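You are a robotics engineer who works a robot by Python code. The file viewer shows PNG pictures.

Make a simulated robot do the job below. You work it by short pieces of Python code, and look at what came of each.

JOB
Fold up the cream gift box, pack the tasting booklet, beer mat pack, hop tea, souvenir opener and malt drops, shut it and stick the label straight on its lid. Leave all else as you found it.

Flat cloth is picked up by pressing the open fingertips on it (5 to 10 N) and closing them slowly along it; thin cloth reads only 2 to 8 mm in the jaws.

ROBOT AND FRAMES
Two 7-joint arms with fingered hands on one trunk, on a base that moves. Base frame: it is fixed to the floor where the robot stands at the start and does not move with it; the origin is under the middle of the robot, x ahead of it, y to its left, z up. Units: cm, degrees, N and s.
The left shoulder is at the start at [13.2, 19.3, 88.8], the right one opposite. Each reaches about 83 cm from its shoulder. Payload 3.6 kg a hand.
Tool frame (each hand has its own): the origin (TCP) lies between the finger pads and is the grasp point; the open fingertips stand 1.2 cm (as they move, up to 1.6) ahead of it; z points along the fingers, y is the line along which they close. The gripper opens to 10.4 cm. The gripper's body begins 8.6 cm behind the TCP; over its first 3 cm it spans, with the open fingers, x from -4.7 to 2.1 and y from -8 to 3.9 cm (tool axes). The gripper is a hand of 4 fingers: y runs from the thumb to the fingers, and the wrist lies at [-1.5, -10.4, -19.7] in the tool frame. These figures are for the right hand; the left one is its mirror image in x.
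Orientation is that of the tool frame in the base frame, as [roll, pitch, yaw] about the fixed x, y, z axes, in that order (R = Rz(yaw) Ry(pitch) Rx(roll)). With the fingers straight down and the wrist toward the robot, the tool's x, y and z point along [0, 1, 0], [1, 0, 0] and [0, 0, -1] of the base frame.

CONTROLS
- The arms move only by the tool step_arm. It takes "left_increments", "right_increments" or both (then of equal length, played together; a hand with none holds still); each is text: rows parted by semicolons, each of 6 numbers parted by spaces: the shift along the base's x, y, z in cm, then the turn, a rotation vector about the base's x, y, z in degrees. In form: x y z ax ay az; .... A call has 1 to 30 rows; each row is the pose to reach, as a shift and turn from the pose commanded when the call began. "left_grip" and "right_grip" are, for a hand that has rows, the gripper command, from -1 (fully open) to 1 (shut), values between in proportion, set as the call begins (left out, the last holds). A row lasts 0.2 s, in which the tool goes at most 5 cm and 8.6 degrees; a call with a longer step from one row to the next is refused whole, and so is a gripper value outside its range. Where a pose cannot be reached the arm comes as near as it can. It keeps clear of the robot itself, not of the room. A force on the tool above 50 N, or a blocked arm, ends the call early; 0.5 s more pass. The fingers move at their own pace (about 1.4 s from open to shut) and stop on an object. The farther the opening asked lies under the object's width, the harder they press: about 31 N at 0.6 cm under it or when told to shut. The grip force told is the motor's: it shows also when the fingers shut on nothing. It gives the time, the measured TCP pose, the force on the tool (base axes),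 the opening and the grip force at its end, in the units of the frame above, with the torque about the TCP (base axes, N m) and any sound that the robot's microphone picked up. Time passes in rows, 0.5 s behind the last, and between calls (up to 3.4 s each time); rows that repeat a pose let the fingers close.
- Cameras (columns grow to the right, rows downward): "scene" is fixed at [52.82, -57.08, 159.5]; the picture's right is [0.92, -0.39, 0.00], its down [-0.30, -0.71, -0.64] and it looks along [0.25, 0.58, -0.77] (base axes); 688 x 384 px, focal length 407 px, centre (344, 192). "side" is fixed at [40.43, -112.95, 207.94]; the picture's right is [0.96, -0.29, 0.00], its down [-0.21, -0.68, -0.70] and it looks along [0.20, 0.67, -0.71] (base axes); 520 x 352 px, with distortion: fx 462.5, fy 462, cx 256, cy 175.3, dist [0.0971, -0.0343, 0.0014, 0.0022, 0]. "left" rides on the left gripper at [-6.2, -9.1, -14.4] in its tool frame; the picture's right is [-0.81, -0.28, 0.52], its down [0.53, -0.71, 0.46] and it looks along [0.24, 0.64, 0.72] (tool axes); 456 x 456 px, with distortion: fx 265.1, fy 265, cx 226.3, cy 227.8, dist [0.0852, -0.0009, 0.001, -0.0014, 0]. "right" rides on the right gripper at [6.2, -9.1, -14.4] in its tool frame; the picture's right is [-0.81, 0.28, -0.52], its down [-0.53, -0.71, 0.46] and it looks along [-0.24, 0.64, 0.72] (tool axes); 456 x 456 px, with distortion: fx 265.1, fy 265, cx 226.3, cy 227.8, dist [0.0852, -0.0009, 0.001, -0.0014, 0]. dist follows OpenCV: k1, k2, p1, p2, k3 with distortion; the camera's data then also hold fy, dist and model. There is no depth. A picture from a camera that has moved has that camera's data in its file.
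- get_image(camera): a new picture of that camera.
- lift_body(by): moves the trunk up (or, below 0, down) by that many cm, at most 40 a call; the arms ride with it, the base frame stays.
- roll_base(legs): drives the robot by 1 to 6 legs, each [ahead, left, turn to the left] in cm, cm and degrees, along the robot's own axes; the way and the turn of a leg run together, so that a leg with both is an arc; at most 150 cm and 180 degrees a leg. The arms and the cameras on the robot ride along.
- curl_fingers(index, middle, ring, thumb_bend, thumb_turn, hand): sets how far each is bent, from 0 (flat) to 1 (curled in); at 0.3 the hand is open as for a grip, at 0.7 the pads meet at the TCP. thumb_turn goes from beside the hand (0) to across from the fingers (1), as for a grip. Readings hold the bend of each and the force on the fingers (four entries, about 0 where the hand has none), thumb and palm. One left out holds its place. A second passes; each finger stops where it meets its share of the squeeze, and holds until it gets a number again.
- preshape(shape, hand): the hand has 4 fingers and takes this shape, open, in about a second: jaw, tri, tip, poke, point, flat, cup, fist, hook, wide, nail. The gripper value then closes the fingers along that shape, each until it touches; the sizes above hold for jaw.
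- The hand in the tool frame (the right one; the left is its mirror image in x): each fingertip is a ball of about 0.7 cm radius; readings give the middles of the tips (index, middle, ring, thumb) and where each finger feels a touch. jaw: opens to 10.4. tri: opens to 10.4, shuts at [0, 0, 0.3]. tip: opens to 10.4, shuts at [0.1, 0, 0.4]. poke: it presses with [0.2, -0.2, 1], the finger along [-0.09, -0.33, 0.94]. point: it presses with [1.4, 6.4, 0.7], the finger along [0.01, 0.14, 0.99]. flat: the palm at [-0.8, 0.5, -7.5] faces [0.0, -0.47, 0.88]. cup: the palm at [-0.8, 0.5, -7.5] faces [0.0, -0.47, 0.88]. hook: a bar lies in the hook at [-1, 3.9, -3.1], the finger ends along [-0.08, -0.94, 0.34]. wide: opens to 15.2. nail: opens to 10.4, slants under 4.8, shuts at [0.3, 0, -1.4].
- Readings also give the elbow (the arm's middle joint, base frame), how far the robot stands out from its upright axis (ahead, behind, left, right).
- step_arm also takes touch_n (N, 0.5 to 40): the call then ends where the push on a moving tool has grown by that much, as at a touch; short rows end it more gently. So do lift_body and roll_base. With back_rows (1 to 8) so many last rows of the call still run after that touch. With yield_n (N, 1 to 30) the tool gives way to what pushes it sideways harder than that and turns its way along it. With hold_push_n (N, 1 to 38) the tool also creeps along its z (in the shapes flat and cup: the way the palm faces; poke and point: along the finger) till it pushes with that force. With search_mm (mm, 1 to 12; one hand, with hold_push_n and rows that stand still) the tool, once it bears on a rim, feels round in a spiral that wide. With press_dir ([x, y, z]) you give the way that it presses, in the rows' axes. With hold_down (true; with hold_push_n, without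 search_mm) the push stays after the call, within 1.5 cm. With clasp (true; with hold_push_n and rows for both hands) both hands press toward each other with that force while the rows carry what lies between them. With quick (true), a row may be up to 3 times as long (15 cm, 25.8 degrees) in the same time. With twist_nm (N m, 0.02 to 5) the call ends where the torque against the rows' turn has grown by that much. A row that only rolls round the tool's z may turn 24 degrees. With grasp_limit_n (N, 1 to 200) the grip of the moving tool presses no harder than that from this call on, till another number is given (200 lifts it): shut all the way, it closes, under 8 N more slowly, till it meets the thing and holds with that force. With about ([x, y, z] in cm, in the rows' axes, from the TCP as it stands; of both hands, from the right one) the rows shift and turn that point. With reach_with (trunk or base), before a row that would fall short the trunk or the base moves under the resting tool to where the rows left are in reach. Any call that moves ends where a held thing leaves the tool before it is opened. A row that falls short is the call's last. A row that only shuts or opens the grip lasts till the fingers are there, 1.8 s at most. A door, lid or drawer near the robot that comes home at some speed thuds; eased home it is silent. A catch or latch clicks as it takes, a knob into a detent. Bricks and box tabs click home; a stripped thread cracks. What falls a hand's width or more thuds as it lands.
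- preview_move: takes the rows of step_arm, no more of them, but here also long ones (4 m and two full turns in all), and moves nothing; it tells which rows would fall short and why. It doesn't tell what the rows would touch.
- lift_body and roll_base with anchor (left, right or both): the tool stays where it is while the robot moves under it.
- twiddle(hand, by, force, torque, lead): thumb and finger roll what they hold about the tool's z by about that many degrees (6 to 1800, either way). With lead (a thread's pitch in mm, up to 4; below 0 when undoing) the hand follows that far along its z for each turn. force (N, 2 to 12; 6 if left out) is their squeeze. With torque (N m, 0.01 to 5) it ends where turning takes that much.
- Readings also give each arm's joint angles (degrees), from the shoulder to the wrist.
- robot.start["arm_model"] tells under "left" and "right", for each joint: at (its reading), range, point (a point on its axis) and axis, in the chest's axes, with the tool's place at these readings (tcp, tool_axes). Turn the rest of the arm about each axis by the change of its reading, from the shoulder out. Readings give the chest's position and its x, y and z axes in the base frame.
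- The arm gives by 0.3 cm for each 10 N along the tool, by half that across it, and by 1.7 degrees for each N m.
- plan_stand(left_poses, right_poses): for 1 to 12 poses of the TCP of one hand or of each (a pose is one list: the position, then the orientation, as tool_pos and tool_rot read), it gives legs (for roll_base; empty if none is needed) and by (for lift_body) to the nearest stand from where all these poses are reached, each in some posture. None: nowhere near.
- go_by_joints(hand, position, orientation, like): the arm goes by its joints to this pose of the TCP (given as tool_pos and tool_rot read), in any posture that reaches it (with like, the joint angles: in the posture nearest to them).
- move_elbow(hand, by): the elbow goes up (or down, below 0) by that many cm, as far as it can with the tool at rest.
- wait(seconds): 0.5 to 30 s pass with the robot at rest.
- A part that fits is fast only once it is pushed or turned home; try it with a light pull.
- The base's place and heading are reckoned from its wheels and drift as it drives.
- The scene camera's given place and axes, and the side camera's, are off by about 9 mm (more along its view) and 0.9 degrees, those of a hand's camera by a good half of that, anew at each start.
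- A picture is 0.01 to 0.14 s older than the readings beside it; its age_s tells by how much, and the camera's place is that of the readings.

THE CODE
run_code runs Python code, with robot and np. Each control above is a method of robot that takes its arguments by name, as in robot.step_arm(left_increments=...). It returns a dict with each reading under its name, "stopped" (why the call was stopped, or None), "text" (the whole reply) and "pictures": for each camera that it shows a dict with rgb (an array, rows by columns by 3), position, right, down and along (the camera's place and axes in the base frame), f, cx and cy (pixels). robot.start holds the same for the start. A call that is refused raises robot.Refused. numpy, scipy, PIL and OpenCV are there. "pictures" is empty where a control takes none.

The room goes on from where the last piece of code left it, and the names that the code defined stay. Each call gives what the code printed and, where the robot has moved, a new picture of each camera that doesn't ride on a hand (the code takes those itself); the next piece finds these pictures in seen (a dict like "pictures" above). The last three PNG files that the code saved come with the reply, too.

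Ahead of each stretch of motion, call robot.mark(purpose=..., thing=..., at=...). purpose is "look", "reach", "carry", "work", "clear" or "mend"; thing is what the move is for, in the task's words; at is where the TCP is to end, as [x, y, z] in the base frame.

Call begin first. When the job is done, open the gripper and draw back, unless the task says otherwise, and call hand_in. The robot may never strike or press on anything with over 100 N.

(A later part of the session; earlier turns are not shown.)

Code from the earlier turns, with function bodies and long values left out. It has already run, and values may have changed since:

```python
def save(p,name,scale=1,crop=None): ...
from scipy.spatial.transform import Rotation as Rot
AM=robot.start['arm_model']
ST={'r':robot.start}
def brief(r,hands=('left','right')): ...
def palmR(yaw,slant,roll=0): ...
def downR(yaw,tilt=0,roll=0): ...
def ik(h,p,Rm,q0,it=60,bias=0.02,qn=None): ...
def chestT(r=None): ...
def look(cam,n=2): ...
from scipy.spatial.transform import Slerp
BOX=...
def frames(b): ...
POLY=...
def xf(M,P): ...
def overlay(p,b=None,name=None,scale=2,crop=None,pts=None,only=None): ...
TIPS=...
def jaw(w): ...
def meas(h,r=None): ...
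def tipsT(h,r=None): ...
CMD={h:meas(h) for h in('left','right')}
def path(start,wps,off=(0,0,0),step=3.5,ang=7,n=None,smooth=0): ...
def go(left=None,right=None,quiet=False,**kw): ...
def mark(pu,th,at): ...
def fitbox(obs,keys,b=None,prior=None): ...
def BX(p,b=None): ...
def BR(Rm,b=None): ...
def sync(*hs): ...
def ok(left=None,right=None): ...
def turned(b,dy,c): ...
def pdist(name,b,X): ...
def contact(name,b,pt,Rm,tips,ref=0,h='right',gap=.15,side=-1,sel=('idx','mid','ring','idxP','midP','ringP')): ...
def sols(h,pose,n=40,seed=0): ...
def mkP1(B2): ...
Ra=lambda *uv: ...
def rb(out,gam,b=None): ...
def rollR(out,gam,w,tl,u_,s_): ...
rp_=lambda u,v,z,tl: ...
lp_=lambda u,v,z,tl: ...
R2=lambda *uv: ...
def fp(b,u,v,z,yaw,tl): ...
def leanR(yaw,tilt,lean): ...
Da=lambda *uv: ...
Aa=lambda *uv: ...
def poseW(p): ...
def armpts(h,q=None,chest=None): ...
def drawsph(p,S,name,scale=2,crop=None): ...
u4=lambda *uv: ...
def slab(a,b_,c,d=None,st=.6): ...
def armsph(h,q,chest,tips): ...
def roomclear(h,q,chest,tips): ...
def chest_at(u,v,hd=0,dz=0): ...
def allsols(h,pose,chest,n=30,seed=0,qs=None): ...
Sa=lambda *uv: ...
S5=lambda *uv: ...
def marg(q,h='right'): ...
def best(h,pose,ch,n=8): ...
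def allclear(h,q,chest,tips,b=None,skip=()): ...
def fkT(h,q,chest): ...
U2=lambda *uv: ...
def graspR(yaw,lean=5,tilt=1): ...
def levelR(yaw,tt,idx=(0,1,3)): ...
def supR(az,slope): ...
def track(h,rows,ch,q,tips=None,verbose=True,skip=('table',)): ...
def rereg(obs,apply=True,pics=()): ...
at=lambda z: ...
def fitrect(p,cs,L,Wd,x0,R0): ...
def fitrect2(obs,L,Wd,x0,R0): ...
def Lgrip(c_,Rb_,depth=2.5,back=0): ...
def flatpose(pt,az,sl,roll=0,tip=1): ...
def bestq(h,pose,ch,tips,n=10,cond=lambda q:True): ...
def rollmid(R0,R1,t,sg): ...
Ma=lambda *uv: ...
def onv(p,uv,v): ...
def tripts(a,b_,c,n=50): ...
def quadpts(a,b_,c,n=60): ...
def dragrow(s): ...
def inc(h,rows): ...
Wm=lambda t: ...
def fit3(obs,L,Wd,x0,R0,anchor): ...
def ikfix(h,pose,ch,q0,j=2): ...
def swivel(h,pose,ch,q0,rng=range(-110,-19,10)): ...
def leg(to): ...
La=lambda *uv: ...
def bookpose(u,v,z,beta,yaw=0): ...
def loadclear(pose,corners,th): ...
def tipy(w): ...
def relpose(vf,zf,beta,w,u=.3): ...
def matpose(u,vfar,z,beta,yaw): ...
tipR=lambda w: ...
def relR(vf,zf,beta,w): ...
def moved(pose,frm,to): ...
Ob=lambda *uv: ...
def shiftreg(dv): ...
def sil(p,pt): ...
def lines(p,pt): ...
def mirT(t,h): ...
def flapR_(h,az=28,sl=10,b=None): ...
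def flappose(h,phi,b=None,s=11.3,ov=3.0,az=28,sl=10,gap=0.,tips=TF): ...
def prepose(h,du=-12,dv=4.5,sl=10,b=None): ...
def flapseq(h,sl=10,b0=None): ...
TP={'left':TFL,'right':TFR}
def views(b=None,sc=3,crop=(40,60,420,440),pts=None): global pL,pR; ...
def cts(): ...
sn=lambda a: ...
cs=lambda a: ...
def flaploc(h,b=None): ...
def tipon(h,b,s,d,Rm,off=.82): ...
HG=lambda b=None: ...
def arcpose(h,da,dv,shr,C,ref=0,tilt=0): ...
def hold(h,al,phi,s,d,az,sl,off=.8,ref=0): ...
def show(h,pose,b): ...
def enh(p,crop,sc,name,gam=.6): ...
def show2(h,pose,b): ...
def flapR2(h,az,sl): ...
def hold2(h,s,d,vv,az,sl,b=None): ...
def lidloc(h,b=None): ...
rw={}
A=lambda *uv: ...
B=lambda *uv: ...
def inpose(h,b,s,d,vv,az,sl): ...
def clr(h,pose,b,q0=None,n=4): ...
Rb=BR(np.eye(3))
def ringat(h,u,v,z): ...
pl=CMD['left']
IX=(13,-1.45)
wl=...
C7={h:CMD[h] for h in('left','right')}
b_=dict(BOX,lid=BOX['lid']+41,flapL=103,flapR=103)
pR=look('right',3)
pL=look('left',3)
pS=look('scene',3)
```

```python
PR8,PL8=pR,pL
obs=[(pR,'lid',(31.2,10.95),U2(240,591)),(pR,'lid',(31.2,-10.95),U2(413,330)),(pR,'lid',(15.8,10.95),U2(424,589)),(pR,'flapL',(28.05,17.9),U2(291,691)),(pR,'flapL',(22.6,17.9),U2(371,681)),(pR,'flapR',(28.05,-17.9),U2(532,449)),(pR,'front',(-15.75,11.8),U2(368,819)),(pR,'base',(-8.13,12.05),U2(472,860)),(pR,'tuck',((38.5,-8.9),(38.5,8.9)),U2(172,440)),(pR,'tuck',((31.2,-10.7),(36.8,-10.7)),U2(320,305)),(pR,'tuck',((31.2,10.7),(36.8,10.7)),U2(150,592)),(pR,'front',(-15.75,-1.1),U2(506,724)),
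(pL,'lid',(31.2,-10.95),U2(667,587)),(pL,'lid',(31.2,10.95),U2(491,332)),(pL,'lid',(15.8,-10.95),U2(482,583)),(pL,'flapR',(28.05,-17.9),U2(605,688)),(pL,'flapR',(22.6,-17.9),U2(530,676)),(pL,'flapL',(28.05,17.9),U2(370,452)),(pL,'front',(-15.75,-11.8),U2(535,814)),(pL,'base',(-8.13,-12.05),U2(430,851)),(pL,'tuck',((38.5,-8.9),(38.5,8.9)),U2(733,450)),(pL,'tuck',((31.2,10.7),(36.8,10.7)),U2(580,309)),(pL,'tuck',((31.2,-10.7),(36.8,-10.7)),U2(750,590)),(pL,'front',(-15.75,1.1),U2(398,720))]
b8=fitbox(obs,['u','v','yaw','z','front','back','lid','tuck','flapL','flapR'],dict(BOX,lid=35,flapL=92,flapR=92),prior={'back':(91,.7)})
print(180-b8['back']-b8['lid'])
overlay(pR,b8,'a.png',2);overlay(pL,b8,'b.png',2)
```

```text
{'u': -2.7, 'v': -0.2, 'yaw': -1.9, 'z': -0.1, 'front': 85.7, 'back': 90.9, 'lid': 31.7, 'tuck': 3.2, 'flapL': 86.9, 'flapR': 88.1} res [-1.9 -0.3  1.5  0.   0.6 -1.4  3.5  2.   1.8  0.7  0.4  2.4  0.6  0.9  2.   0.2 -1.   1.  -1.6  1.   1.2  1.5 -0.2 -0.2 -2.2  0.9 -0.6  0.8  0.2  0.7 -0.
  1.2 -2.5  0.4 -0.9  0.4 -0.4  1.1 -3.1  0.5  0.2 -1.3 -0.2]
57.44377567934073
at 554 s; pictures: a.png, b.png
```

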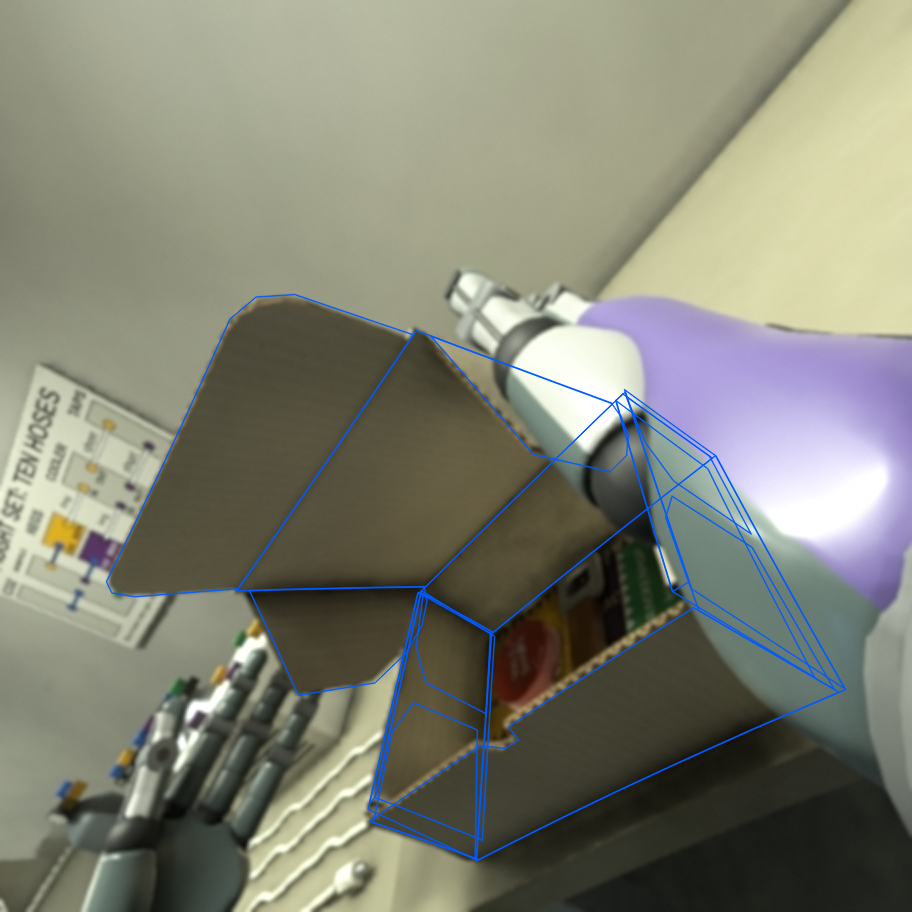

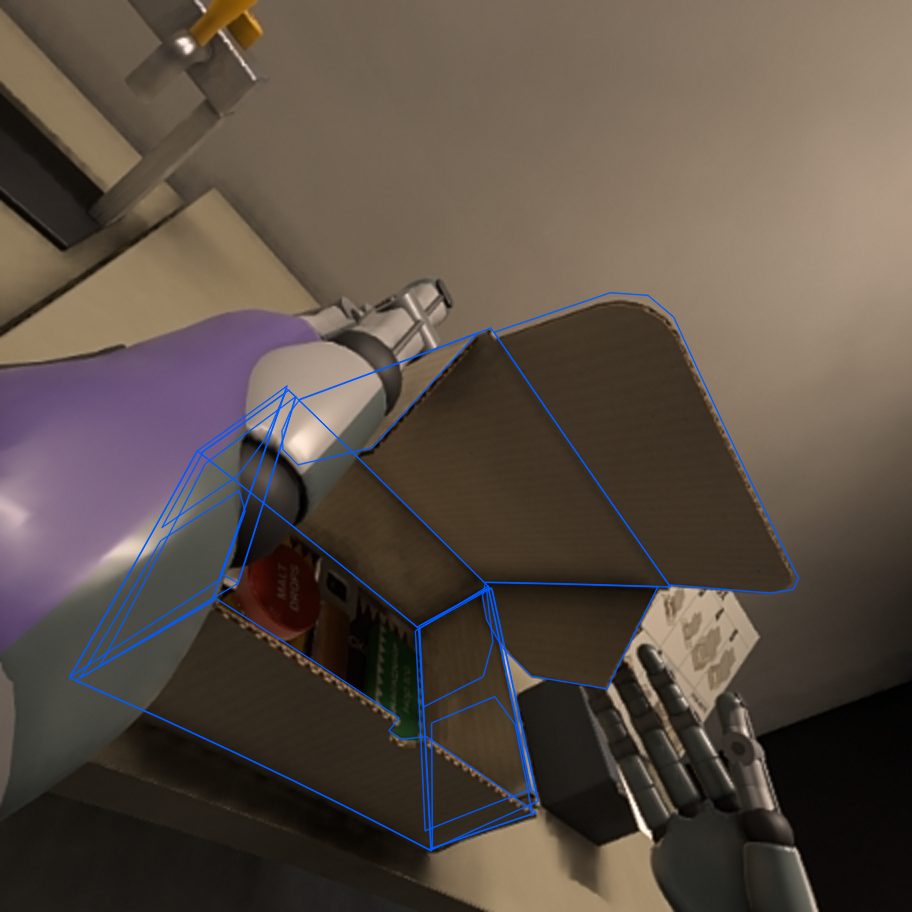

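```python
BOX.update(u=-2.75,v=-0.2,yaw=-1.9,front=86.3,back=90.9,lid=31.7,tuck=3.2,flapL=88,flapR=88);Rb=BR(np.eye(3))
chN=chestT();qL=np.array(ST['r']['left_joint angles']);qR=np.array(ST['r']['right_joint angles'])
def propose(az,sl,roll,u,vt,z):
    Rm=BR(palmR(-az,sl,roll));a=Rm@np.array([0,.79,.61]);ab=Rb.T@a
    X=np.array([u,11.1,z])+ab*(11.1-vt)/(-ab[1])
    return BX(X)-Rm@mirT(TP['left'][2],'left'),Rm
bP=dict(BOX,lid=180-90.9-47,tuck=100)
for az in(50,62,75):
  for roll in(-30,-45):
    p=propose(az,12,roll,-3.8,9.4,8.8)
    ss=allsols('left',p,chN,10);ss=sorted(ss,key=lambda q:-marg(q,'left'))
    print(az,roll,[ (q.round(0).astype(int).tolist(),round(marg(q,'left'))) for q in ss if q[5]>0][:2])
    q=None
    for x in path(CMD['left'],[p],n=6):q,e=ik('left',chN[1].T@(x[0]-chN[0]),chN[1].T@x[1],qL if q is None else q)
    clr('left',p,bP,q,6)
```

```text
50 -30 [([111, 67, -112, 114, 19, 6, 83], 30)]
l [-14.5  10.4   4.4] [ 110.   67. -111.  114. -164.   -6.  -94.]  [(0.1, 'flapL', 'ring'), (0.2, 's1L', 'ring'), (0.2, 's2L', 'ring'), (0.4, 'outL', 'ring'), (0.7, 'earFL', 'ring'), (1.1, 'tuck', 'idx')]
50 -45 [([113, 66, -114, 113, 20, 10, 97], 31)]
l [-15.1   9.4   6.3] [ 111.   67. -112.  113. -164.  -10.  -79.]  [(0.0, 'flapL', 'midP'), (0.2, 's1L', 'ring'), (0.2, 's2L', 'ring'), (0.3, 'tuck', 'idx'), (0.4, 'outL', 'ring'), (0.7, 'earFL', 'ring')]
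62 -30 [([130, 60, -136, 103, 22, 27, 82], 11), ([125, -22, 129, 103, 124, 114, 57], 1)]
l [-14.6  12.5   4.4] [ 127.   61. -131.  103. -164.  -26.  -94.]  [(0.1, 'flapL', 'ring'), (0.2, 's1L', 'ring'), (0.2, 's2L', 'ring'), (0.4, 'outL', 'ring'), (0.7, 'earFL', 'ring'), (1.3, 'tuck', 'idx')]
62 -45 [([114, 65, -113, 103, -3, 29, 117], 34)]
l [-15.4  11.6   6.4] [ 127.   61. -131.  103. -164.  -30.  -78.]  [(0.0, 'flapL', 'mid'), (0.2, 's1L', 'ring'), (0.2, 's2L', 'ring'), (0.4, 'outL', 'ring'), (0.4, 'tuck', 'idx'), (0.7, 'earFL', 'ring')]
75 -30 [([120, 58, -121, 89, -2, 46, 99], 26), ([124, -15, 128, 89, 112, 115, 55], 0)]
l [-14.1  14.5   4.5] [ 131.   52. -141.   89. -164.  -47.  -95.]  [(0.2, 'flapL', 'ring'), (0.2, 's1L', 'ring'), (0.2, 's2L', 'ring'), (0.4, 'outL', 'ring'), (0.7, 'earFL', 'ring'), (1.5, 'tuck', 'idx')]
75 -45 [([132, 52, -141, 89, 17, 51, 100], 6), ([127, -13, 133, 89, 106, 114, 68], 1)]
l [-15.1  13.8   6.4] [ 132.   52. -140.   89. -164.  -51.  -79.]  [(-0.0, 'flapL', 'mid'), (0.2, 's1L', 'ring'), (0.2, 's2L', 'ring'), (0.4, 'outL', 'ring'), (0.6, 'tuck', 'idx'), (0.7, 'earFL', 'ring')]
at 554 s; pictures: none, as the robot has not moved
```

```python
print(BOX)
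views(BOX)
```

```text
{'u': -2.75, 'v': -0.2, 'yaw': -1.9, 'z': 0, 'roll': 0, 'pitch': 0, 'front': 86.3, 'back': 90.9, 'lid': 31.7, 'tuck': 3.2, 'flapL': 88, 'flapR': 88, 'earFL': 90, 'earFR': 90, 'earBL': 90, 'earBR': 90, 'outL': 90, 'outR': 90, 's1L': 85, 's1R': 87, 's2L': 95, 's2R': 93}
at 554 s; pictures: a.png, b.png
```

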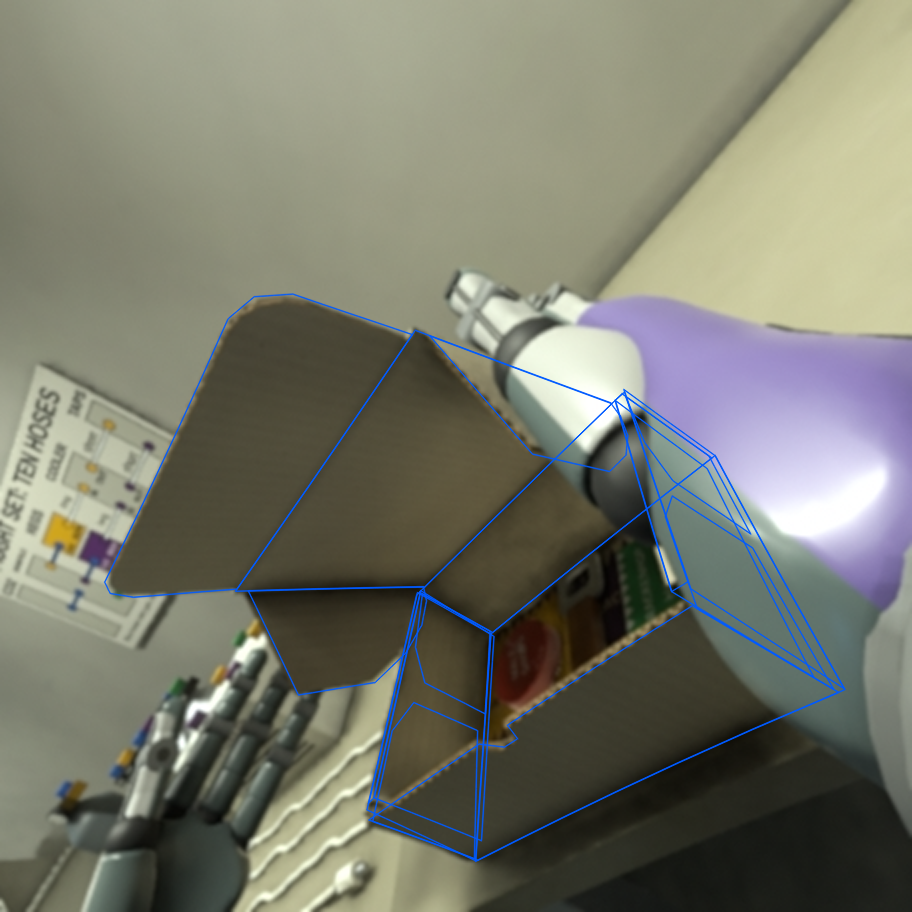

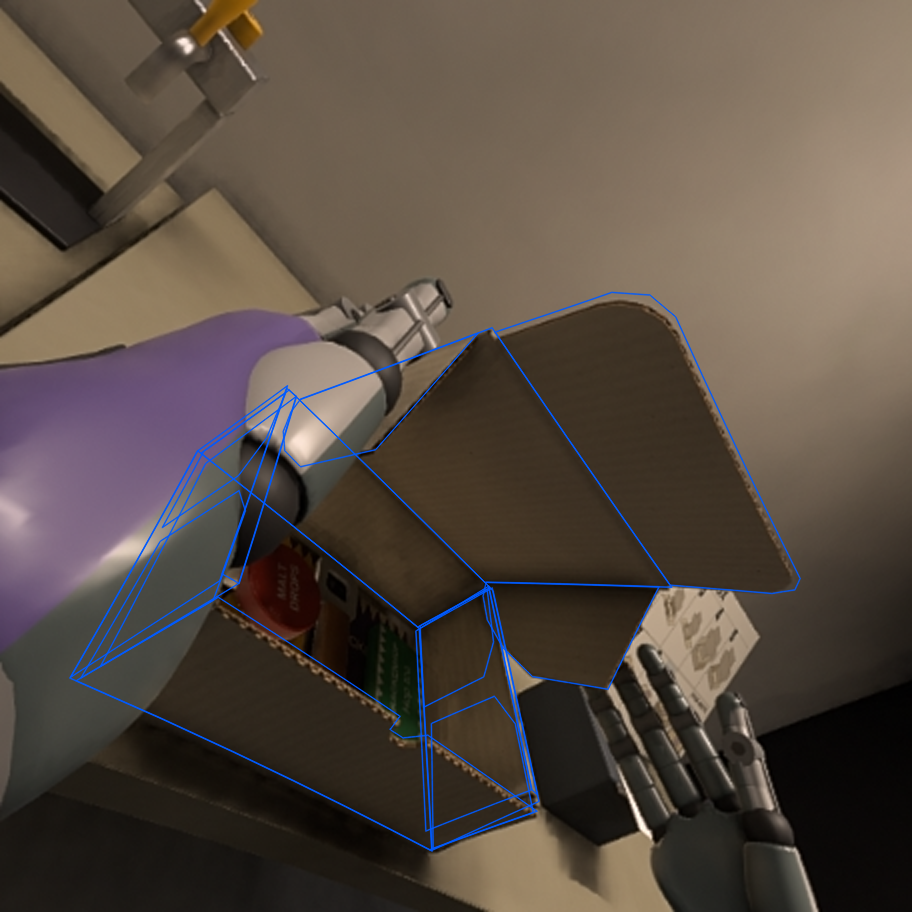

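```python
print(TP)
for k in('flapL','tuck','lid','front'):print(k,np.array(POLY[k]).round(2).tolist())
print(AM['left']['range'],AM['right']['range'])
B0=np.linalg.inv(frames(BOX)['base'])
for h in('left','right'):print(h,xf(B0,tipsT(h)).round(2),meas(h)[1].round(2))
print({k:v for k,v in ST['r'].items() if k not in('text','pictures')})
```

```text
{'left': array([[ 1.2 ,  9.67, -2.42],
       [-1.06, 10.56, -2.05],
       [-3.33,  9.8 , -2.39],
       [ 4.03,  5.74, -4.73]]), 'right': array([[ 1.11,  9.61, -2.5 ],
       [-1.14, 10.63, -1.97],
       [-3.14,  9.72, -2.38],
       [ 3.97,  5.74, -4.74]])}
flapL [[15.95, 10.95], [16.1, 12.2], [17.3, 14.2], [19.5, 16.2], [22.6, 17.9], [28.05, 17.9], [30.4, 10.95]]
tuck [[31.2, -10.7], [36.8, -10.7], [38.0, -10.1], [38.5, -8.9], [38.5, 8.9], [38.0, 10.1], [36.8, 10.7], [31.2, 10.7]]
lid [[15.8, -10.95], [31.2, -10.95], [31.2, 10.95], [15.8, 10.95]]
front [[-8.13, -11.8], [-8.13, 11.8], [-15.75, 11.8], [-15.75, 1.1], [-14.7, 0.5], [-14.7, -0.5], [-15.75, -1.1], [-15.75, -11.8]]
[[-66.0, 170.0], [-23.0, 147.0], [-147.0, 147.0], [2.0, 144.0], [-164.0, 164.0], [-115.0, 115.0], [-172.0, 172.0]] [[-66.0, 170.0], [-23.0, 147.0], [-147.0, 147.0], [2.0, 144.0], [-164.0, 164.0], [-115.0, 115.0], [-172.0, 172.0]]
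left [[-1.49 14.23 16.93]
 [-0.47 14.11 14.5 ]
 [-1.6  13.95 12.54]
 [-5.88 15.32 19.81]] [[-0.01  0.96  0.27]
 [-0.    0.27 -0.96]
 [-1.   -0.01 -0.  ]]
right [[ -1.38 -14.33  16.98]
 [ -0.28 -14.06  14.79]
 [ -1.35 -14.31  12.52]
 [ -5.7  -15.47  19.84]] [[ 0.01  0.95  0.32]
 [-0.01 -0.32  0.95]
 [ 1.   -0.01  0.  ]]
{'stopped': None, 'time_s': 554.0, 'left_tool_pos': [36.72, 48.84, 96.12], 'left_tool_rot': [-95.3, 89.3, -153.4], 'left_force': [-0.5, 0.4, 0.2], 'left_wrist_torque': [0.03, 0.02, -0.01], 'left_gripper_width': 0.0, 'left_grasp_force': 0.1, 'left_shape': 'flat', 'left_bend': [0.0, 0.0, 0.01, 0.32, 0.0], 'left_finger forces': [0.0, 0.0, 0.0, 0.0, 0.0, 0.0], 'left_fingertips': [[-1.2, 9.64, -2.39], [1.22, 10.61, -1.97], [3.2, 9.51, -2.15], [-4.03, 5.74, -4.73]], 'left_joint angles': [29.8, 44.7, -16.8, 126.1, -139.0, 14.2, -87.0], 'left_elbow': [-9.75, 68.52, 90.05], 'right_tool_pos': [41.48, 31.12, 96.2], 'right_tool_rot': [-69.4, -89.5, -22.6], 'right_force': [-0.1, 0.3, -0.6], 'right_wrist_torque': [0.01, -0.01, -0.03], 'right_gripper_width': 9.63, 'right_grasp_force': 0.0, 'right_shape': 'flat', 'right_bend': [0.01, 0.0, 0.0, 0.32, 0.0], 'right_finger forces': [0.1, 0.1, 0.0, 0.0, 0.1, 0.0], 'right_fingertips': [[1.14, 9.57, -2.42], [-1.05, 10.57, -1.86], [-3.32, 9.63, -2.41], [3.97, 5.74, -4.74]], 'right_joint angles': [31.2, 46.3, -19.5, 126.4, 30.6, -13.2, 104.0], 'right_elbow': [11.71, -9.98, 90.17], "left joints allow a turn about the tool's z of": [130.0, -360.0], "right joints allow a turn about the tool's z of": [180.0, -360.0], 'trunk travel left (down, up)': [-36.0, 17.6], 'robot x, y, heading': [-8.95, 26.77, 15.0], 'stands out': [60.4, 27.0, 48.4, 48.9], 'chest position': [-3.2, 28.46, 113.82], 'chest axes': [[0.8281, 0.2217, -0.5149], [-0.2586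, 0.966, 0.0], [0.4974, 0.1332, 0.8572]], 'stops so far': 1}
at 554 s; pictures: none, as the robot has not moved
```

```python
print(TIPS)
sync()
chN=chestT()
TJ=jaw(10.4);th=TJ[3]
H1=np.array([8.0,7.66])
def tpt(al,be,d,off=0.85,v=5):
    a=np.radians(al);C=H1+15.4*np.array([-np.cos(a),np.sin(a)]);t=np.radians(180-al+be);e=np.array([np.cos(t),np.sin(t)]);n=np.array([np.sin(t),-np.cos(t)])
    P=C+d*e+off*n;return np.array([P[0],v,P[1]])
def bst(al,be): return dict(BOX,lid=180-BOX['back']-al,tuck=be)
for al,be in((57.4,3),(44,3),(44,45),(44,98),(26,98)):print(al,be,tpt(al,be,5.5).round(2))
qR=np.array(ST['r']['right_joint angles'])
for yaw,tilt in((0,10),(15,10),(30,10),(15,20)):
    print('---',yaw,tilt)
    Rm=BR(downR(yaw,tilt))
    p0=BX(tpt(57.4,3,5.3,2.2))-Rm@th
    mid=(np.array([-6,-12,27.]),Slerp([0,1],Rot.from_matrix([CMD['right'][1],Rm]))(.55).as_matrix())
    rows=path(CMD['right'],[mid,(p0,Rm)],smooth=2)
    q=track('right',rows,chN,qR,TJ,verbose=False);print(len(rows),ok(right=rows))
    for al,be in((44,3),(44,45),(44,98),(26,98)):
        p=BX(tpt(al,be,5.3))-Rm@th;q,e=ik('right',chN[1].T@(p-chN[0]),chN[1].T@Rm,q);print('   ',al,be,q.round(0),round(e,1),allclear('right',q,chN,TJ,bst(al,be)))
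```

```text
{'flat': array([[ 1.18,  9.67, -2.5 ],
       [-1.02, 10.53, -2.07],
       [-3.11,  9.7 , -2.36],
       [ 4.07,  5.69, -4.7 ]]), 'open': array([[ 0.65,  5.85,  0.25],
       [-1.1 ,  5.9 ,  0.4 ],
       [-2.8 ,  5.95,  0.  ],
       [ 0.  , -5.9 ,  0.2 ]]), 'shut': array([[ 0.6,  0.7,  0.4],
       [-1.1,  0.7,  0.4],
       [-2.7,  0.8,  0. ],
       [ 0. , -0.8,  0.3]])}
57.4 3 [-2.81  5.   25.6 ]
44 3 [-6.67  5.   22.61]
44 45 [-8.59  5.   19.11]
44 98 [-7.    5.   14.41]
26 98 [-8.35  5.    9.44]
--- 0 10
   12 [ 1.6  4.7 27.4] [123.   8. -69.  79.  44. -92.  62.]  [(1.5, 'tuck', 'th'), (5.0, 'lid', 'th')]
13 True
    44 3 [118.  12. -71.  95.  42. -98.  71.] 0.0 [(0.1, 'tuck', 'th'), (4.6, 'lid', 'th'), (7.8, 'flapL', 'th')]
    44 45 [115.  13. -73. 100.  39. -99.  75.] 0.0 [(0.1, 'tuck', 'th'), (4.6, 'lid', 'th'), (7.5, 'flapL', 'idx')]
    44 98 [111.  13. -76.  98.  35. -93.  76.] 0.0 [(0.1, 'tuck', 'th'), (2.0, 'lid', 'thP'), (5.4, 'flapL', 'thP')]
    26 98 [106.  14. -80. 101.  30. -92.  80.] 0.0 [(0.1, 'tuck', 'th'), (0.4, 'lid', 'thP'), (1.3, 'front', 'th')]
--- 15 10
   13 [ 1.4  6.2 27.4] [124.  11. -70.  80.  52. -81.  51.]  [(1.5, 'tuck', 'th'), (5.0, 'lid', 'th')]
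14 True
    44 3 [120.  15. -72.  96.  48. -85.  61.] 0.0 [(0.1, 'tuck', 'th'), (4.6, 'lid', 'th'), (7.8, 'flapL', 'th')]
    44 45 [116.  17. -74. 102.  45. -86.  65.] 0.0 [(0.1, 'tuck', 'th'), (4.6, 'lid', 'th'), (5.7, 'flapL', 'idx')]
    44 98 [112.  17. -78.  99.  40. -81.  65.] 0.0 [(0.1, 'tuck', 'th'), (2.1, 'lid', 'thP'), (3.7, 'flapL', 'idx')]
    26 98 [107.  18. -81. 102.  34. -79.  69.] 0.0 [(0.1, 'tuck', 'th'), (0.5, 'lid', 'idx'), (1.3, 'front', 'th')]
--- 30 10
   13 [ 0.9  7.6 27.4] [127.  14. -75.  79.  64. -69.  38.]  [(1.5, 'tuck', 'th'), (5.0, 'lid', 'th')]
14 True
    44 3 [123.  19. -77.  95.  59. -71.  49.] 0.0 [(0.1, 'tuck', 'th'), (4.6, 'lid', 'th'), (7.8, 'flapL', 'th')]
    44 45 [120.  20. -79. 101.  54. -71.  54.] 0.0 [(0.1, 'tuck', 'th'), (4.3, 'flapL', 'idx'), (4.3, 'lid', 'idx')]
    44 98 [116.  20. -82.  99.  50. -66.  54.] 0.0 [(0.1, 'tuck', 'th'), (2.1, 'flapL', 'idx'), (2.1, 'lid', 'idx')]
    26 98 [111.  21. -85. 102.  42. -64.  58.] 0.0 [(0.1, 'flapL', 'idx'), (0.1, 'lid', 'idx'), (0.1, 'tuck', 'th')]
--- 15 20
   12 [ 1.2  6.1 28.4] [120.  14. -68.  91.  40. -80.  56.]  [(1.5, 'tuck', 'th'), (5.0, 'lid', 'th')]
13 True
    44 3 [115.  18. -70. 105.  36. -86.  64.] 0.0 [(0.1, 'tuck', 'th'), (4.6, 'lid', 'th'), (7.8, 'flapL', 'th')]
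    44 45 [112.  19. -73. 110.  32. -87.  68.] 0.0 [(0.1, 'tuck', 'th'), (4.6, 'lid', 'th'), (6.7, 'flapL', 'idx')]
    44 98 [107.  19. -76. 107.  27. -81.  69.] 0.0 [(0.1, 'tuck', 'th'), (2.9, 'lid', 'thP'), (4.7, 'flapL', 'idx')]
    26 98 [102.  20. -80. 109.  20. -80.  73.] 0.0 [(0.1, 'tuck', 'th'), (1.3, 'front', 'th'), (1.4, 'lid', 'thP')]
at 554 s; pictures: scene, side
```

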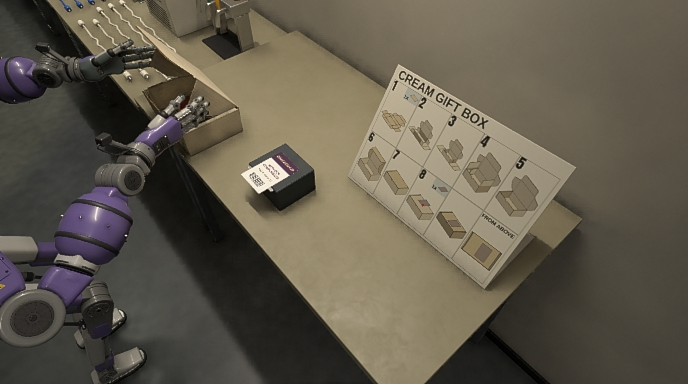

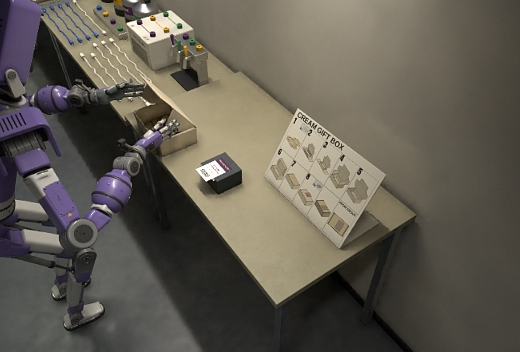

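```python
RL=BR(flapR2('left',20,0,) if False else np.eye(3))@np.eye(3)
RL=flapR2('left',20,0)
print(np.degrees(Rot.from_matrix(RL@CMD['left'][1].T).magnitude()))
tr=np.array([2.73,2.8,.35])
pLc=BX([-5.9,9.5,9.7])-RL@tr
RR=BR(downR(15,20))
p0=BX(tpt(57.4,3,5.3,2.2))-RR@th
sl=Slerp([0,1],Rot.from_matrix([CMD['right'][1],RR]))
w1=(np.array([-11,-12.5,24.]),sl(.3).as_matrix());w2=(np.array([-6,-8,32.5]),sl(.7).as_matrix())
rowsR=path(CMD['right'],[w1,w2],smooth=1)
q=track('right',rowsR,chN,qR,TP['right'])
rowsR2=path(rowsR[-1],[(p0+[-.5,-2,2.5],RR),(p0,RR)],smooth=1)
q=track('right',[rowsR[-1]]+rowsR2,chN,q,TJ)
rowsL=path(CMD['left'],[(pLc,RL)],n=len(rowsR)//2)
qL=track('left',rowsL,chN,np.array(ST['r']['left_joint angles']),TP['left'],skip=())
print(ok(left=rowsL,right=rowsR))
```

```text
2.9404306772210407
   0 [-12.5  -9.9  17.8] [ 36.  52. -20. 128.  32. -17. 104.]  [(3.2, 'flapR', 'mid'), (3.4, 'lid', 'idx')]
   1 [-12.  -10.7  19.7] [ 42.  58. -22. 130.  35. -21. 103.]  [(4.0, 'flapR', 'mid'), (4.0, 'lid', 'idx')]
   2 [-11.6 -11.5  21.6] [ 50.  64. -25. 130.  40. -25. 101.]  [(5.0, 'tuck', 'idx'), (5.1, 'lid', 'mid')]
   3 [-11.1 -12.   23.4] [ 60.  67. -30. 130.  46. -29.  97.]  [(6.0, 'tuck', 'idx'), (6.4, 'lid', 'ring')]
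   4 [-10.3 -11.8  25. ] [ 70.  67. -34. 130.  51. -35.  90.]  [(6.7, 'tuck', 'idx'), (7.5, 'lid', 'ring')]
   5 [ -9.5 -11.1  26.6] [ 78.  64. -37. 129.  55. -44.  85.]  [(7.2, 'tuck', 'midP'), (8.7, 'lid', 'ring')]
   6 [ -8.6 -10.4  28. ] [ 86.  59. -40. 127.  56. -52.  80.]  [(7.9, 'tuck', 'ringP'), (10.2, 'lid', 'ring')]
   7 [-7.8 -9.6 29.5] [ 94.  55. -42. 124.  57. -60.  75.]  [(9.0, 'tuck', 'ringP'), (12.0, 'lid', 'ring')]
   8 [-6.9 -8.8 31. ] [100.  51. -45. 121.  58. -66.  71.]  [(10.4, 'tuck', 'ringP'), (13.9, 'lid', 'ring')]
   9 [-6.  -8.  32.5] [107.  47. -47. 118.  58. -72.  67.]  [(12.0, 'tuck', 'palm'), (16.0, 'lid', 'ring')]
   0 [-6.  -8.  32.5] [107.  47. -47. 118.  58. -72.  67.]  [(4.7, 'tuck', 'th'), (12.0, 'lid', 'th')]
   1 [-4.4 -5.  32.1] [111.  39. -52. 113.  53. -76.  64.]  [(3.3, 'tuck', 'th'), (10.6, 'lid', 'th')]
   2 [-2.7 -2.  31.7] [115.  32. -57. 108.  49. -79.  62.]  [(2.3, 'tuck', 'th'), (9.4, 'lid', 'th')]
   3 [-1.1  0.9 31.3] [118.  25. -62. 101.  46. -81.  58.]  [(1.9, 'tuck', 'th'), (8.4, 'lid', 'th')]
   4 [ 0.3  3.7 30.4] [121.  18. -66.  94.  43. -82.  55.]  [(2.0, 'tuck', 'th'), (7.1, 'lid', 'th')]
   5 [ 1.2  6.1 28.4] [120.  14. -68.  91.  41. -80.  56.]  [(1.5, 'tuck', 'th'), (5.0, 'lid', 'th')]
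   0 [-12.2   9.2  15.2] [  30.   44.  -17.  125. -140.   14.  -88.]  [(2.5, 'flapL', 'mid'), (3.9, 'lid', 'idx')]
   1 [-11.9   9.1  14.5] [  30.   43.  -18.  124. -141.   13.  -88.]  [(2.5, 'flapL', 'mid'), (3.4, 'outL', 'ring')]
   2 [-11.6   9.1  13.8] [  29.   42.  -18.  123. -141.   12.  -89.]  [(2.5, 'flapL', 'mid'), (2.9, 'outL', 'ring')]
   3 [-11.4   9.   13.1] [  29.   41.  -18.  122. -142.   12.  -89.]  [(2.4, 'outL', 'ring'), (2.4, 's1L', 'ring')]
   4 [-11.1   8.9  12.4] [  29.   40.  -19.  121. -143.   11.  -90.]  [(2.1, 'outL', 'ring'), (2.1, 's1L', 'ring')]
True
at 554 s; pictures: scene, side
```

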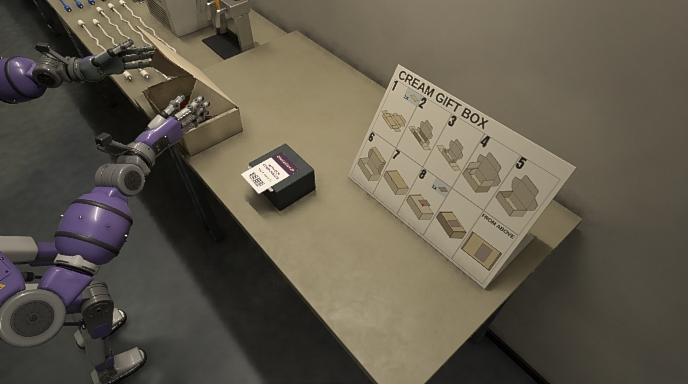

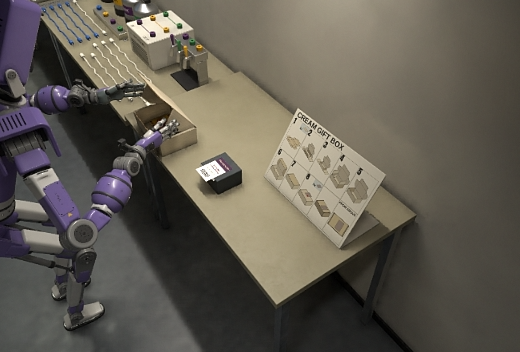

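```python
mark('reach','cream gift box (tuck flap of the lid)',p0)
w2=(np.array([-4.5,-8,33.]),sl(.7).as_matrix())
rowsR=path(CMD['right'],[w1,w2],smooth=1)
rowsL=path(CMD['left'],[(pLc,RL)],n=5)
r=go(left=rowsL,right=rowsR,grasp_limit_n=200)
r=robot.preshape(shape='jaw',hand='right');ST['r']=r
B0=np.linalg.inv(frames(BOX)['base'])
print(xf(B0,tipsT('left')).round(2),xf(B0,tipsT('right')).round(2))
r=robot.curl_fingers(ring=0.55,hand='left');brief(r)
print(r['left_bend'],r['left_fingertips'],r['right_fingertips'])
print(xf(B0,tipsT('left')).round(2));cts()
views(BOX,pts=np.vstack([tipsT('left'),tipsT('right')]))
```

```text
left err [0.02 0.04 0.01] 0.3
   right err [-0.15  0.11 -0.06] 0.3
t=557.1 stopped=None
 L T=[-11.08   8.98  12.44] F=[-0.38  0.11  0.7 ] w=0.0 g=0.0 q=[  29.   40.  -18.  121. -142.   12.  -90.] ff=[0.1, 0.0, 0.0, 0.0, 0.1, 0.0]
 R T=[-4.65 -7.89 32.94] F=[-0.71 -1.35 -0.2 ] w=9.63 g=0.0 q=[109.  45. -48. 114.  58. -72.  65.] ff=[0.0, 0.1, 0.1, 0.1, 0.1, 0.1]
 left joints allow a turn about the tool's z of: [130.0, -360.0]
 right joints allow a turn about the tool's z of: [130.0, -200.0]
 stops so far: 1
[[-0.4  14.46 13.6 ]
 [ 0.65 14.39 11.18]
 [-0.42 14.45  9.06]
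 [-4.86 15.33 16.44]] [[  3.92  -6.96  35.11]
 [  4.56  -8.26  34.27]
 [  5.03 -10.08  34.14]
 [ -6.59  -7.04  31.24]]
t=559.3 stopped=None
 L T=[-11.09   8.97  12.45] F=[-0.22  1.01 -0.1 ] w=3.87 g=0.0 q=[  29.   40.  -18.  121. -142.   12.  -90.] ff=[0.0, 0.0, 0.1, 0.0, 0.0, 0.0]
 R T=[-4.64 -7.9  32.94] F=[ 0.24 -0.59  0.3 ] w=10.06 g=0.0 q=[109.  45. -48. 114.  58. -72.  66.] ff=[0.1, 0.0, 0.0, 0.1, 0.0, 0.1]
 left_mean force: [0.23, -0.31, -0.11]
 right_mean force: [0.03, -0.02, 0.16]
 stops so far: 1
[0.0, 0.0, 0.47, 0.33, 0.05] [[-1.2, 9.64, -2.39], [1.22, 10.61, -1.97], [2.82, 3.61, 0.32], [-4.03, 5.74, -4.73]] [[0.58, 5.9, 0.3], [-1.08, 5.89, 0.46], [-2.82, 6.0, -0.06], [-0.01, -5.93, 0.08]]
[[-0.41 14.47 13.6 ]
 [ 0.64 14.4  11.18]
 [-5.15  9.83  9.61]
 [-4.87 15.33 16.44]]
left [] meanF [ 0.13 -0.36 -0.11]
right [] meanF [ 0.02 -0.03  0.16]
at 559 s; pictures: scene, side, a.png, b.png
```

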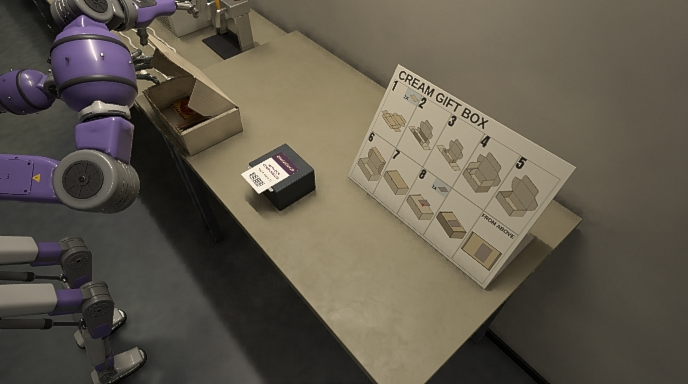

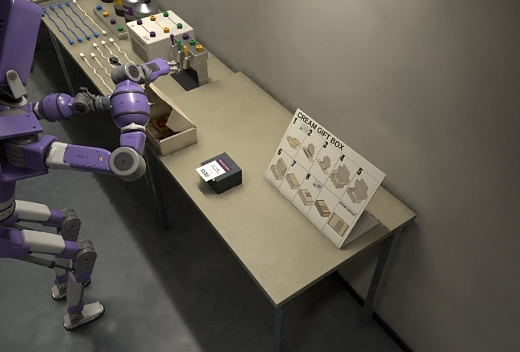

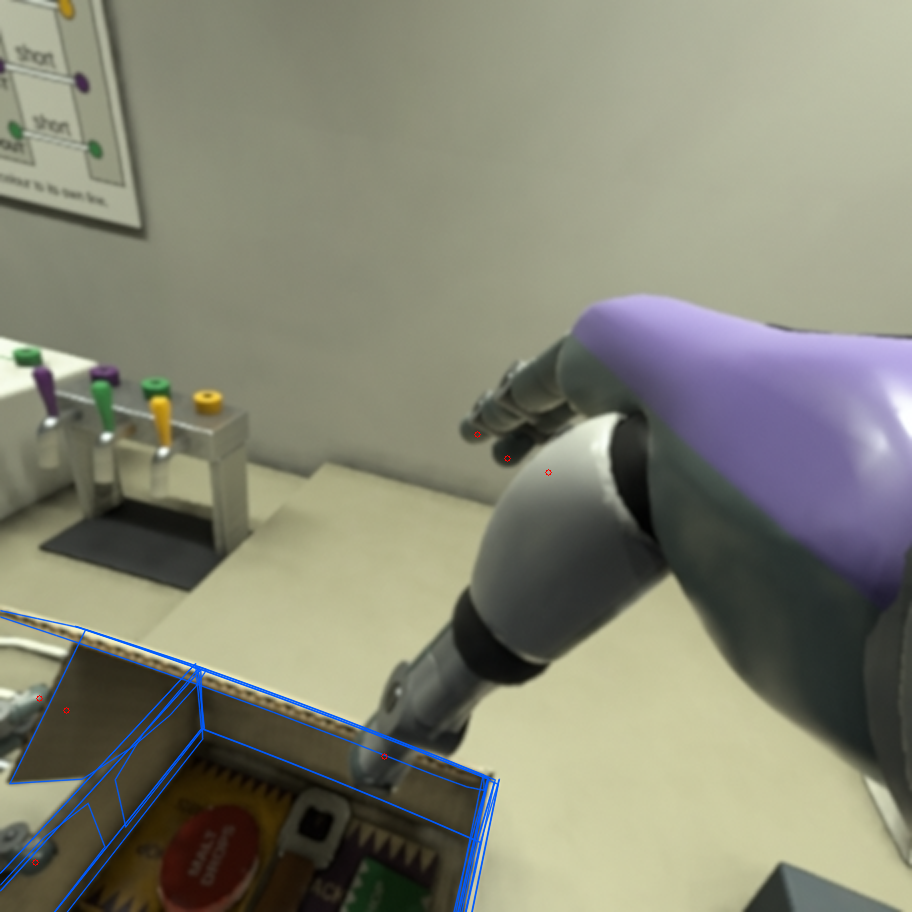

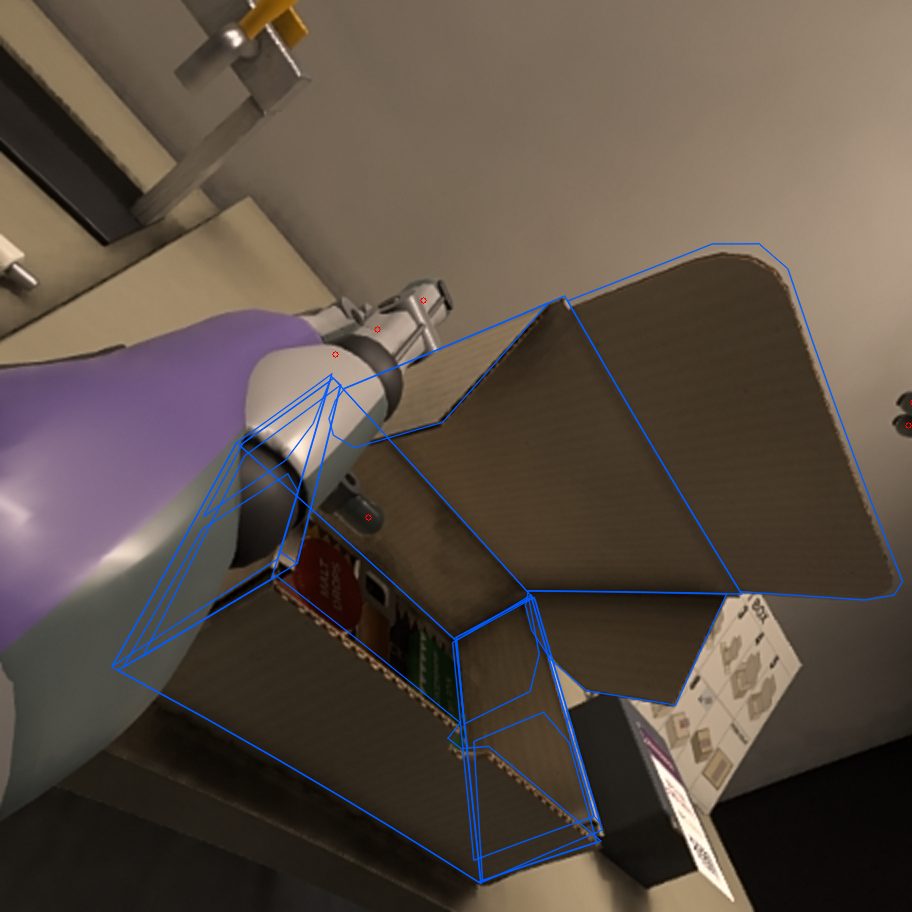

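```python
rowsR2=path(CMD['right'],[(p0+[-.5,-2,3.0],RR),(p0,RR)],smooth=1)
q=track('right',rowsR2,chN,np.array(ST['r']['right_joint angles']),TJ)
pL1=BX([-4.5,9.5,9.4])-RL@tr
rowsL=path(CMD['left'],[(pL1,RL)],n=3)
r=go(left=rowsL,right=rowsR2)
print(r['left_bend'],r['left_fingertips'])
print(xf(B0,tipsT('left')).round(2),xf(B0,tipsT('right')).round(2));cts()
views(BOX,pts=np.vstack([tipsT('left'),tipsT('right')]))
```

```text
0 [-3.2 -4.9 32.6] [112.  38. -53. 110.  54. -75.  63.]  [(3.2, 'tuck', 'th'), (10.4, 'lid', 'th')]
   1 [-1.9 -1.9 32.2] [116.  31. -58. 105.  50. -78.  60.]  [(2.6, 'tuck', 'th'), (9.5, 'lid', 'th')]
   2 [-0.6  1.2 31.8] [120.  24. -63.  99.  47. -81.  58.]  [(2.5, 'tuck', 'th'), (8.6, 'lid', 'th')]
   3 [ 0.5  3.9 30.7] [122.  18. -67.  93.  44. -82.  55.]  [(2.3, 'tuck', 'th'), (7.3, 'lid', 'th')]
   4 [ 1.2  6.1 28.4] [120.  15. -69.  91.  41. -80.  57.]  [(1.5, 'tuck', 'th'), (5.0, 'lid', 'th')]
   left err [-0.06 -0.03  0.08] 0.3
   right err [-0.07 -0.01  0.01] 0.3
t=560.8 stopped=None
 L T=[-9.76  8.87 12.21] F=[ 0.23 -0.28  0.  ] w=3.87 g=0.0 q=[  32.   39.  -20.  118. -140.   11.  -91.] ff=[0.0, 0.1, 0.1, 0.0, 0.1, 0.1]
 R T=[ 1.08  6.08 28.44] F=[-0.7  0.1 -0.5] w=10.05 g=0.0 q=[120.  14. -68.  91.  40. -81.  56.] ff=[0.0, 0.0, 0.1, 0.1, 0.0, 0.0]
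 left joints allow a turn about the tool's z of: [130.0, -360.0]
 right joints allow a turn about the tool's z of: [90.0, -100.0]
 stops so far: 1
[0.0, 0.0, 0.55, 0.33, 0.05] [[-1.2, 9.64, -2.39], [1.22, 10.61, -1.97], [2.72, 2.69, 0.0], [-4.03, 5.74, -4.73]]
[[ 0.92 14.41 13.36]
 [ 1.97 14.34 10.94]
 [-4.79  9.75  9.48]
 [-3.54 15.27 16.2 ]] [[ 8.93  8.42 30.17]
 [ 9.4   6.82 30.03]
 [ 9.77  5.12 30.56]
 [-1.73  4.98 26.34]]
left [] meanF [ 0.23 -0.28  0.  ]
right [] meanF [-0.7  0.1 -0.5]
at 561 s; pictures: scene, side, a.png, b.png
```

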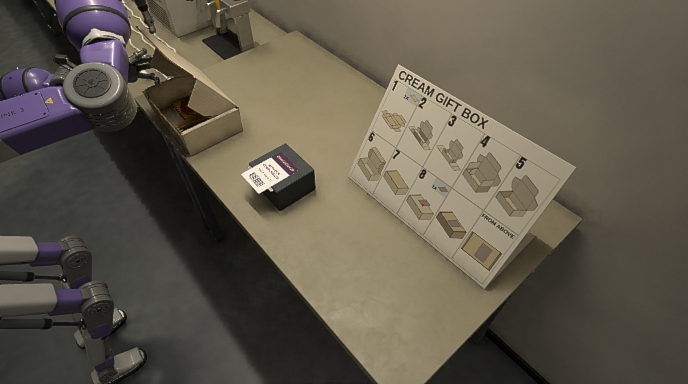

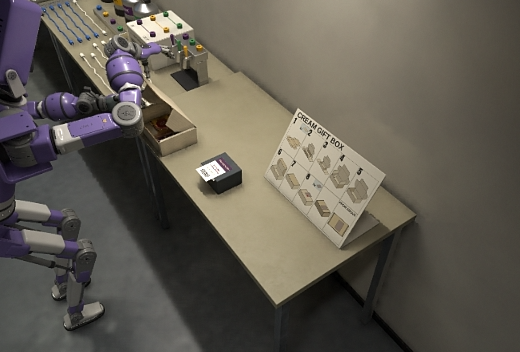

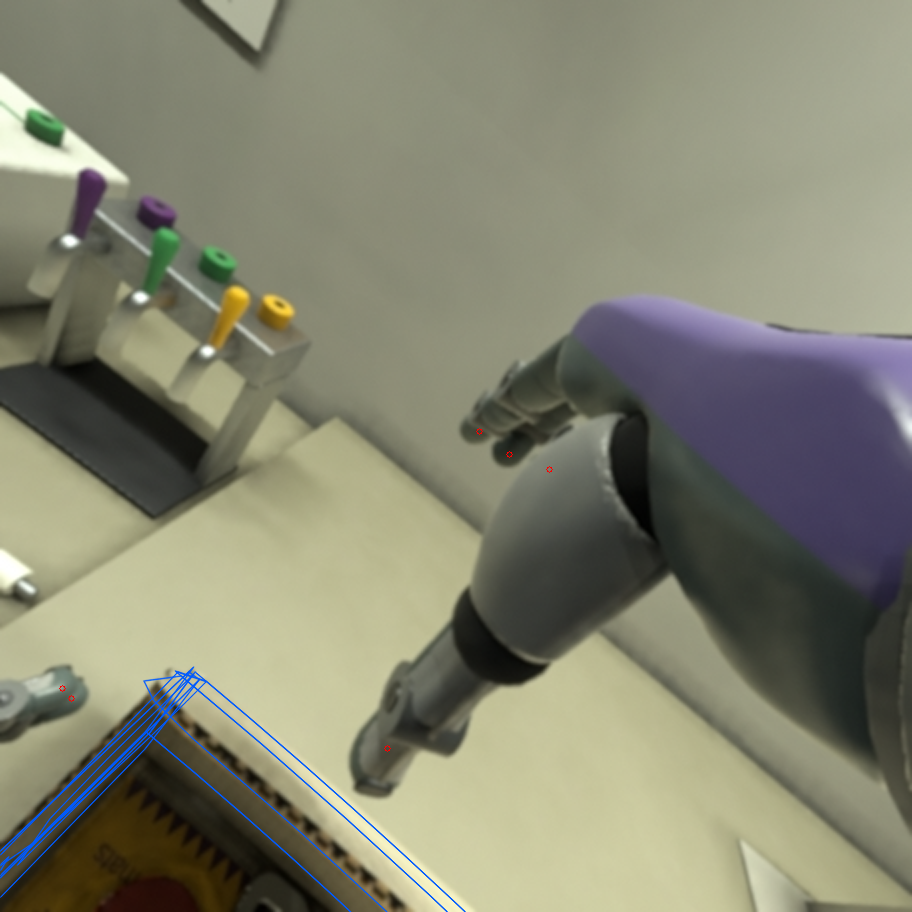

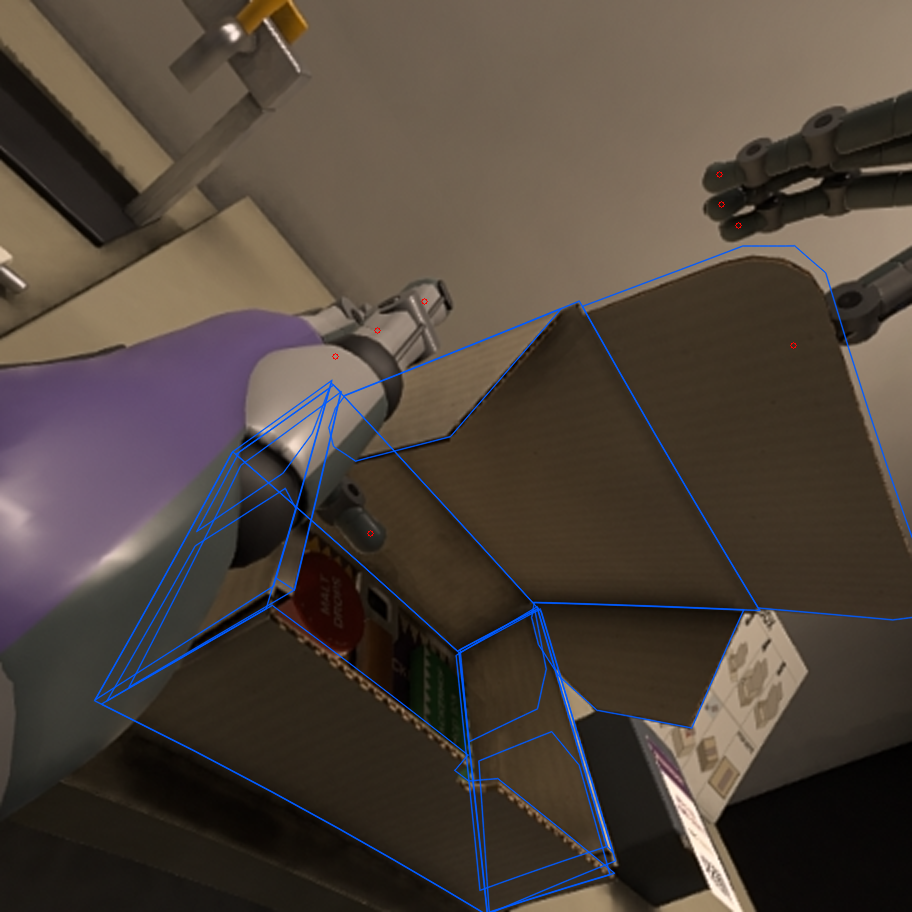

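```python
tr=np.array([2.72,2.69,0.0])
pL2=BX([-4.6,9.5,8.3])-RL@tr
mark('work','cream gift box (hold the rim, prop the lid)',pL2)
rows=path(CMD['left'],[(BX([-4.6,9.5,9.25])-RL@tr,RL),(pL2,RL)],step=.14)
r=go(left=rows,touch_n=3.0)
print(xf(B0,tipsT('left')).round(2));cts()
r=robot.wait(seconds=.5);ST['r']=r;print(xf(B0,tipsT('left')).round(2));cts()
```

```text
left err [-0.08  0.18  0.43] 0.5
t=563.5 stopped=stopped in row 10 (left hand): the force on the tool changed by as much as was asked; the commanded pose now lies on the row's line, as far along as the tool got
 L T=[-9.66  8.78 11.45] F=[-0.84 -0.38  3.6 ] w=3.87 g=1.5 q=[  32.   39.  -22.  116. -141.    9.  -92.] ff=[0.1, 0.1, 3.1, 0.1, 0.1, 0.0]
 R T=[ 1.04  6.04 28.48] F=[-0.37  0.53  0.5 ] w=10.05 g=0.1 q=[120.  14. -68.  91.  40. -80.  56.] ff=[0.0, 0.0, 0.1, 0.0, 0.1, 0.0]
 left_touch: [None, None, [3.63, 4.03, -1.6], None]
 left joints allow a turn about the tool's z of: [130.0, -360.0]
 stops so far: 1
 stopped in row 10 (left hand): the force on the tool changed by as much as was asked; the commanded pose now lies on the row's line, as far along as the tool got
[[ 1.   14.33 12.71]
 [ 2.07 14.27 10.3 ]
 [-4.66  9.68  8.75]
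 [-3.5  15.18 15.5 ]]
left [None, None, [-3.95, 11.64, 7.84], None] meanF [-0.84 -0.38  3.6 ]
right [] meanF [-0.37  0.53  0.5 ]
[[ 1.12 14.24 12.57]
 [ 2.18 14.17 10.15]
 [-4.29  9.54  8.72]
 [-3.36 15.1  15.38]]
left [None, None, [-3.86, 11.4, 7.97], None] meanF [-0.42 -0.11  1.53]
right [] meanF [-0.36  0.2  -0.03]
at 564 s; pictures: scene, side
```

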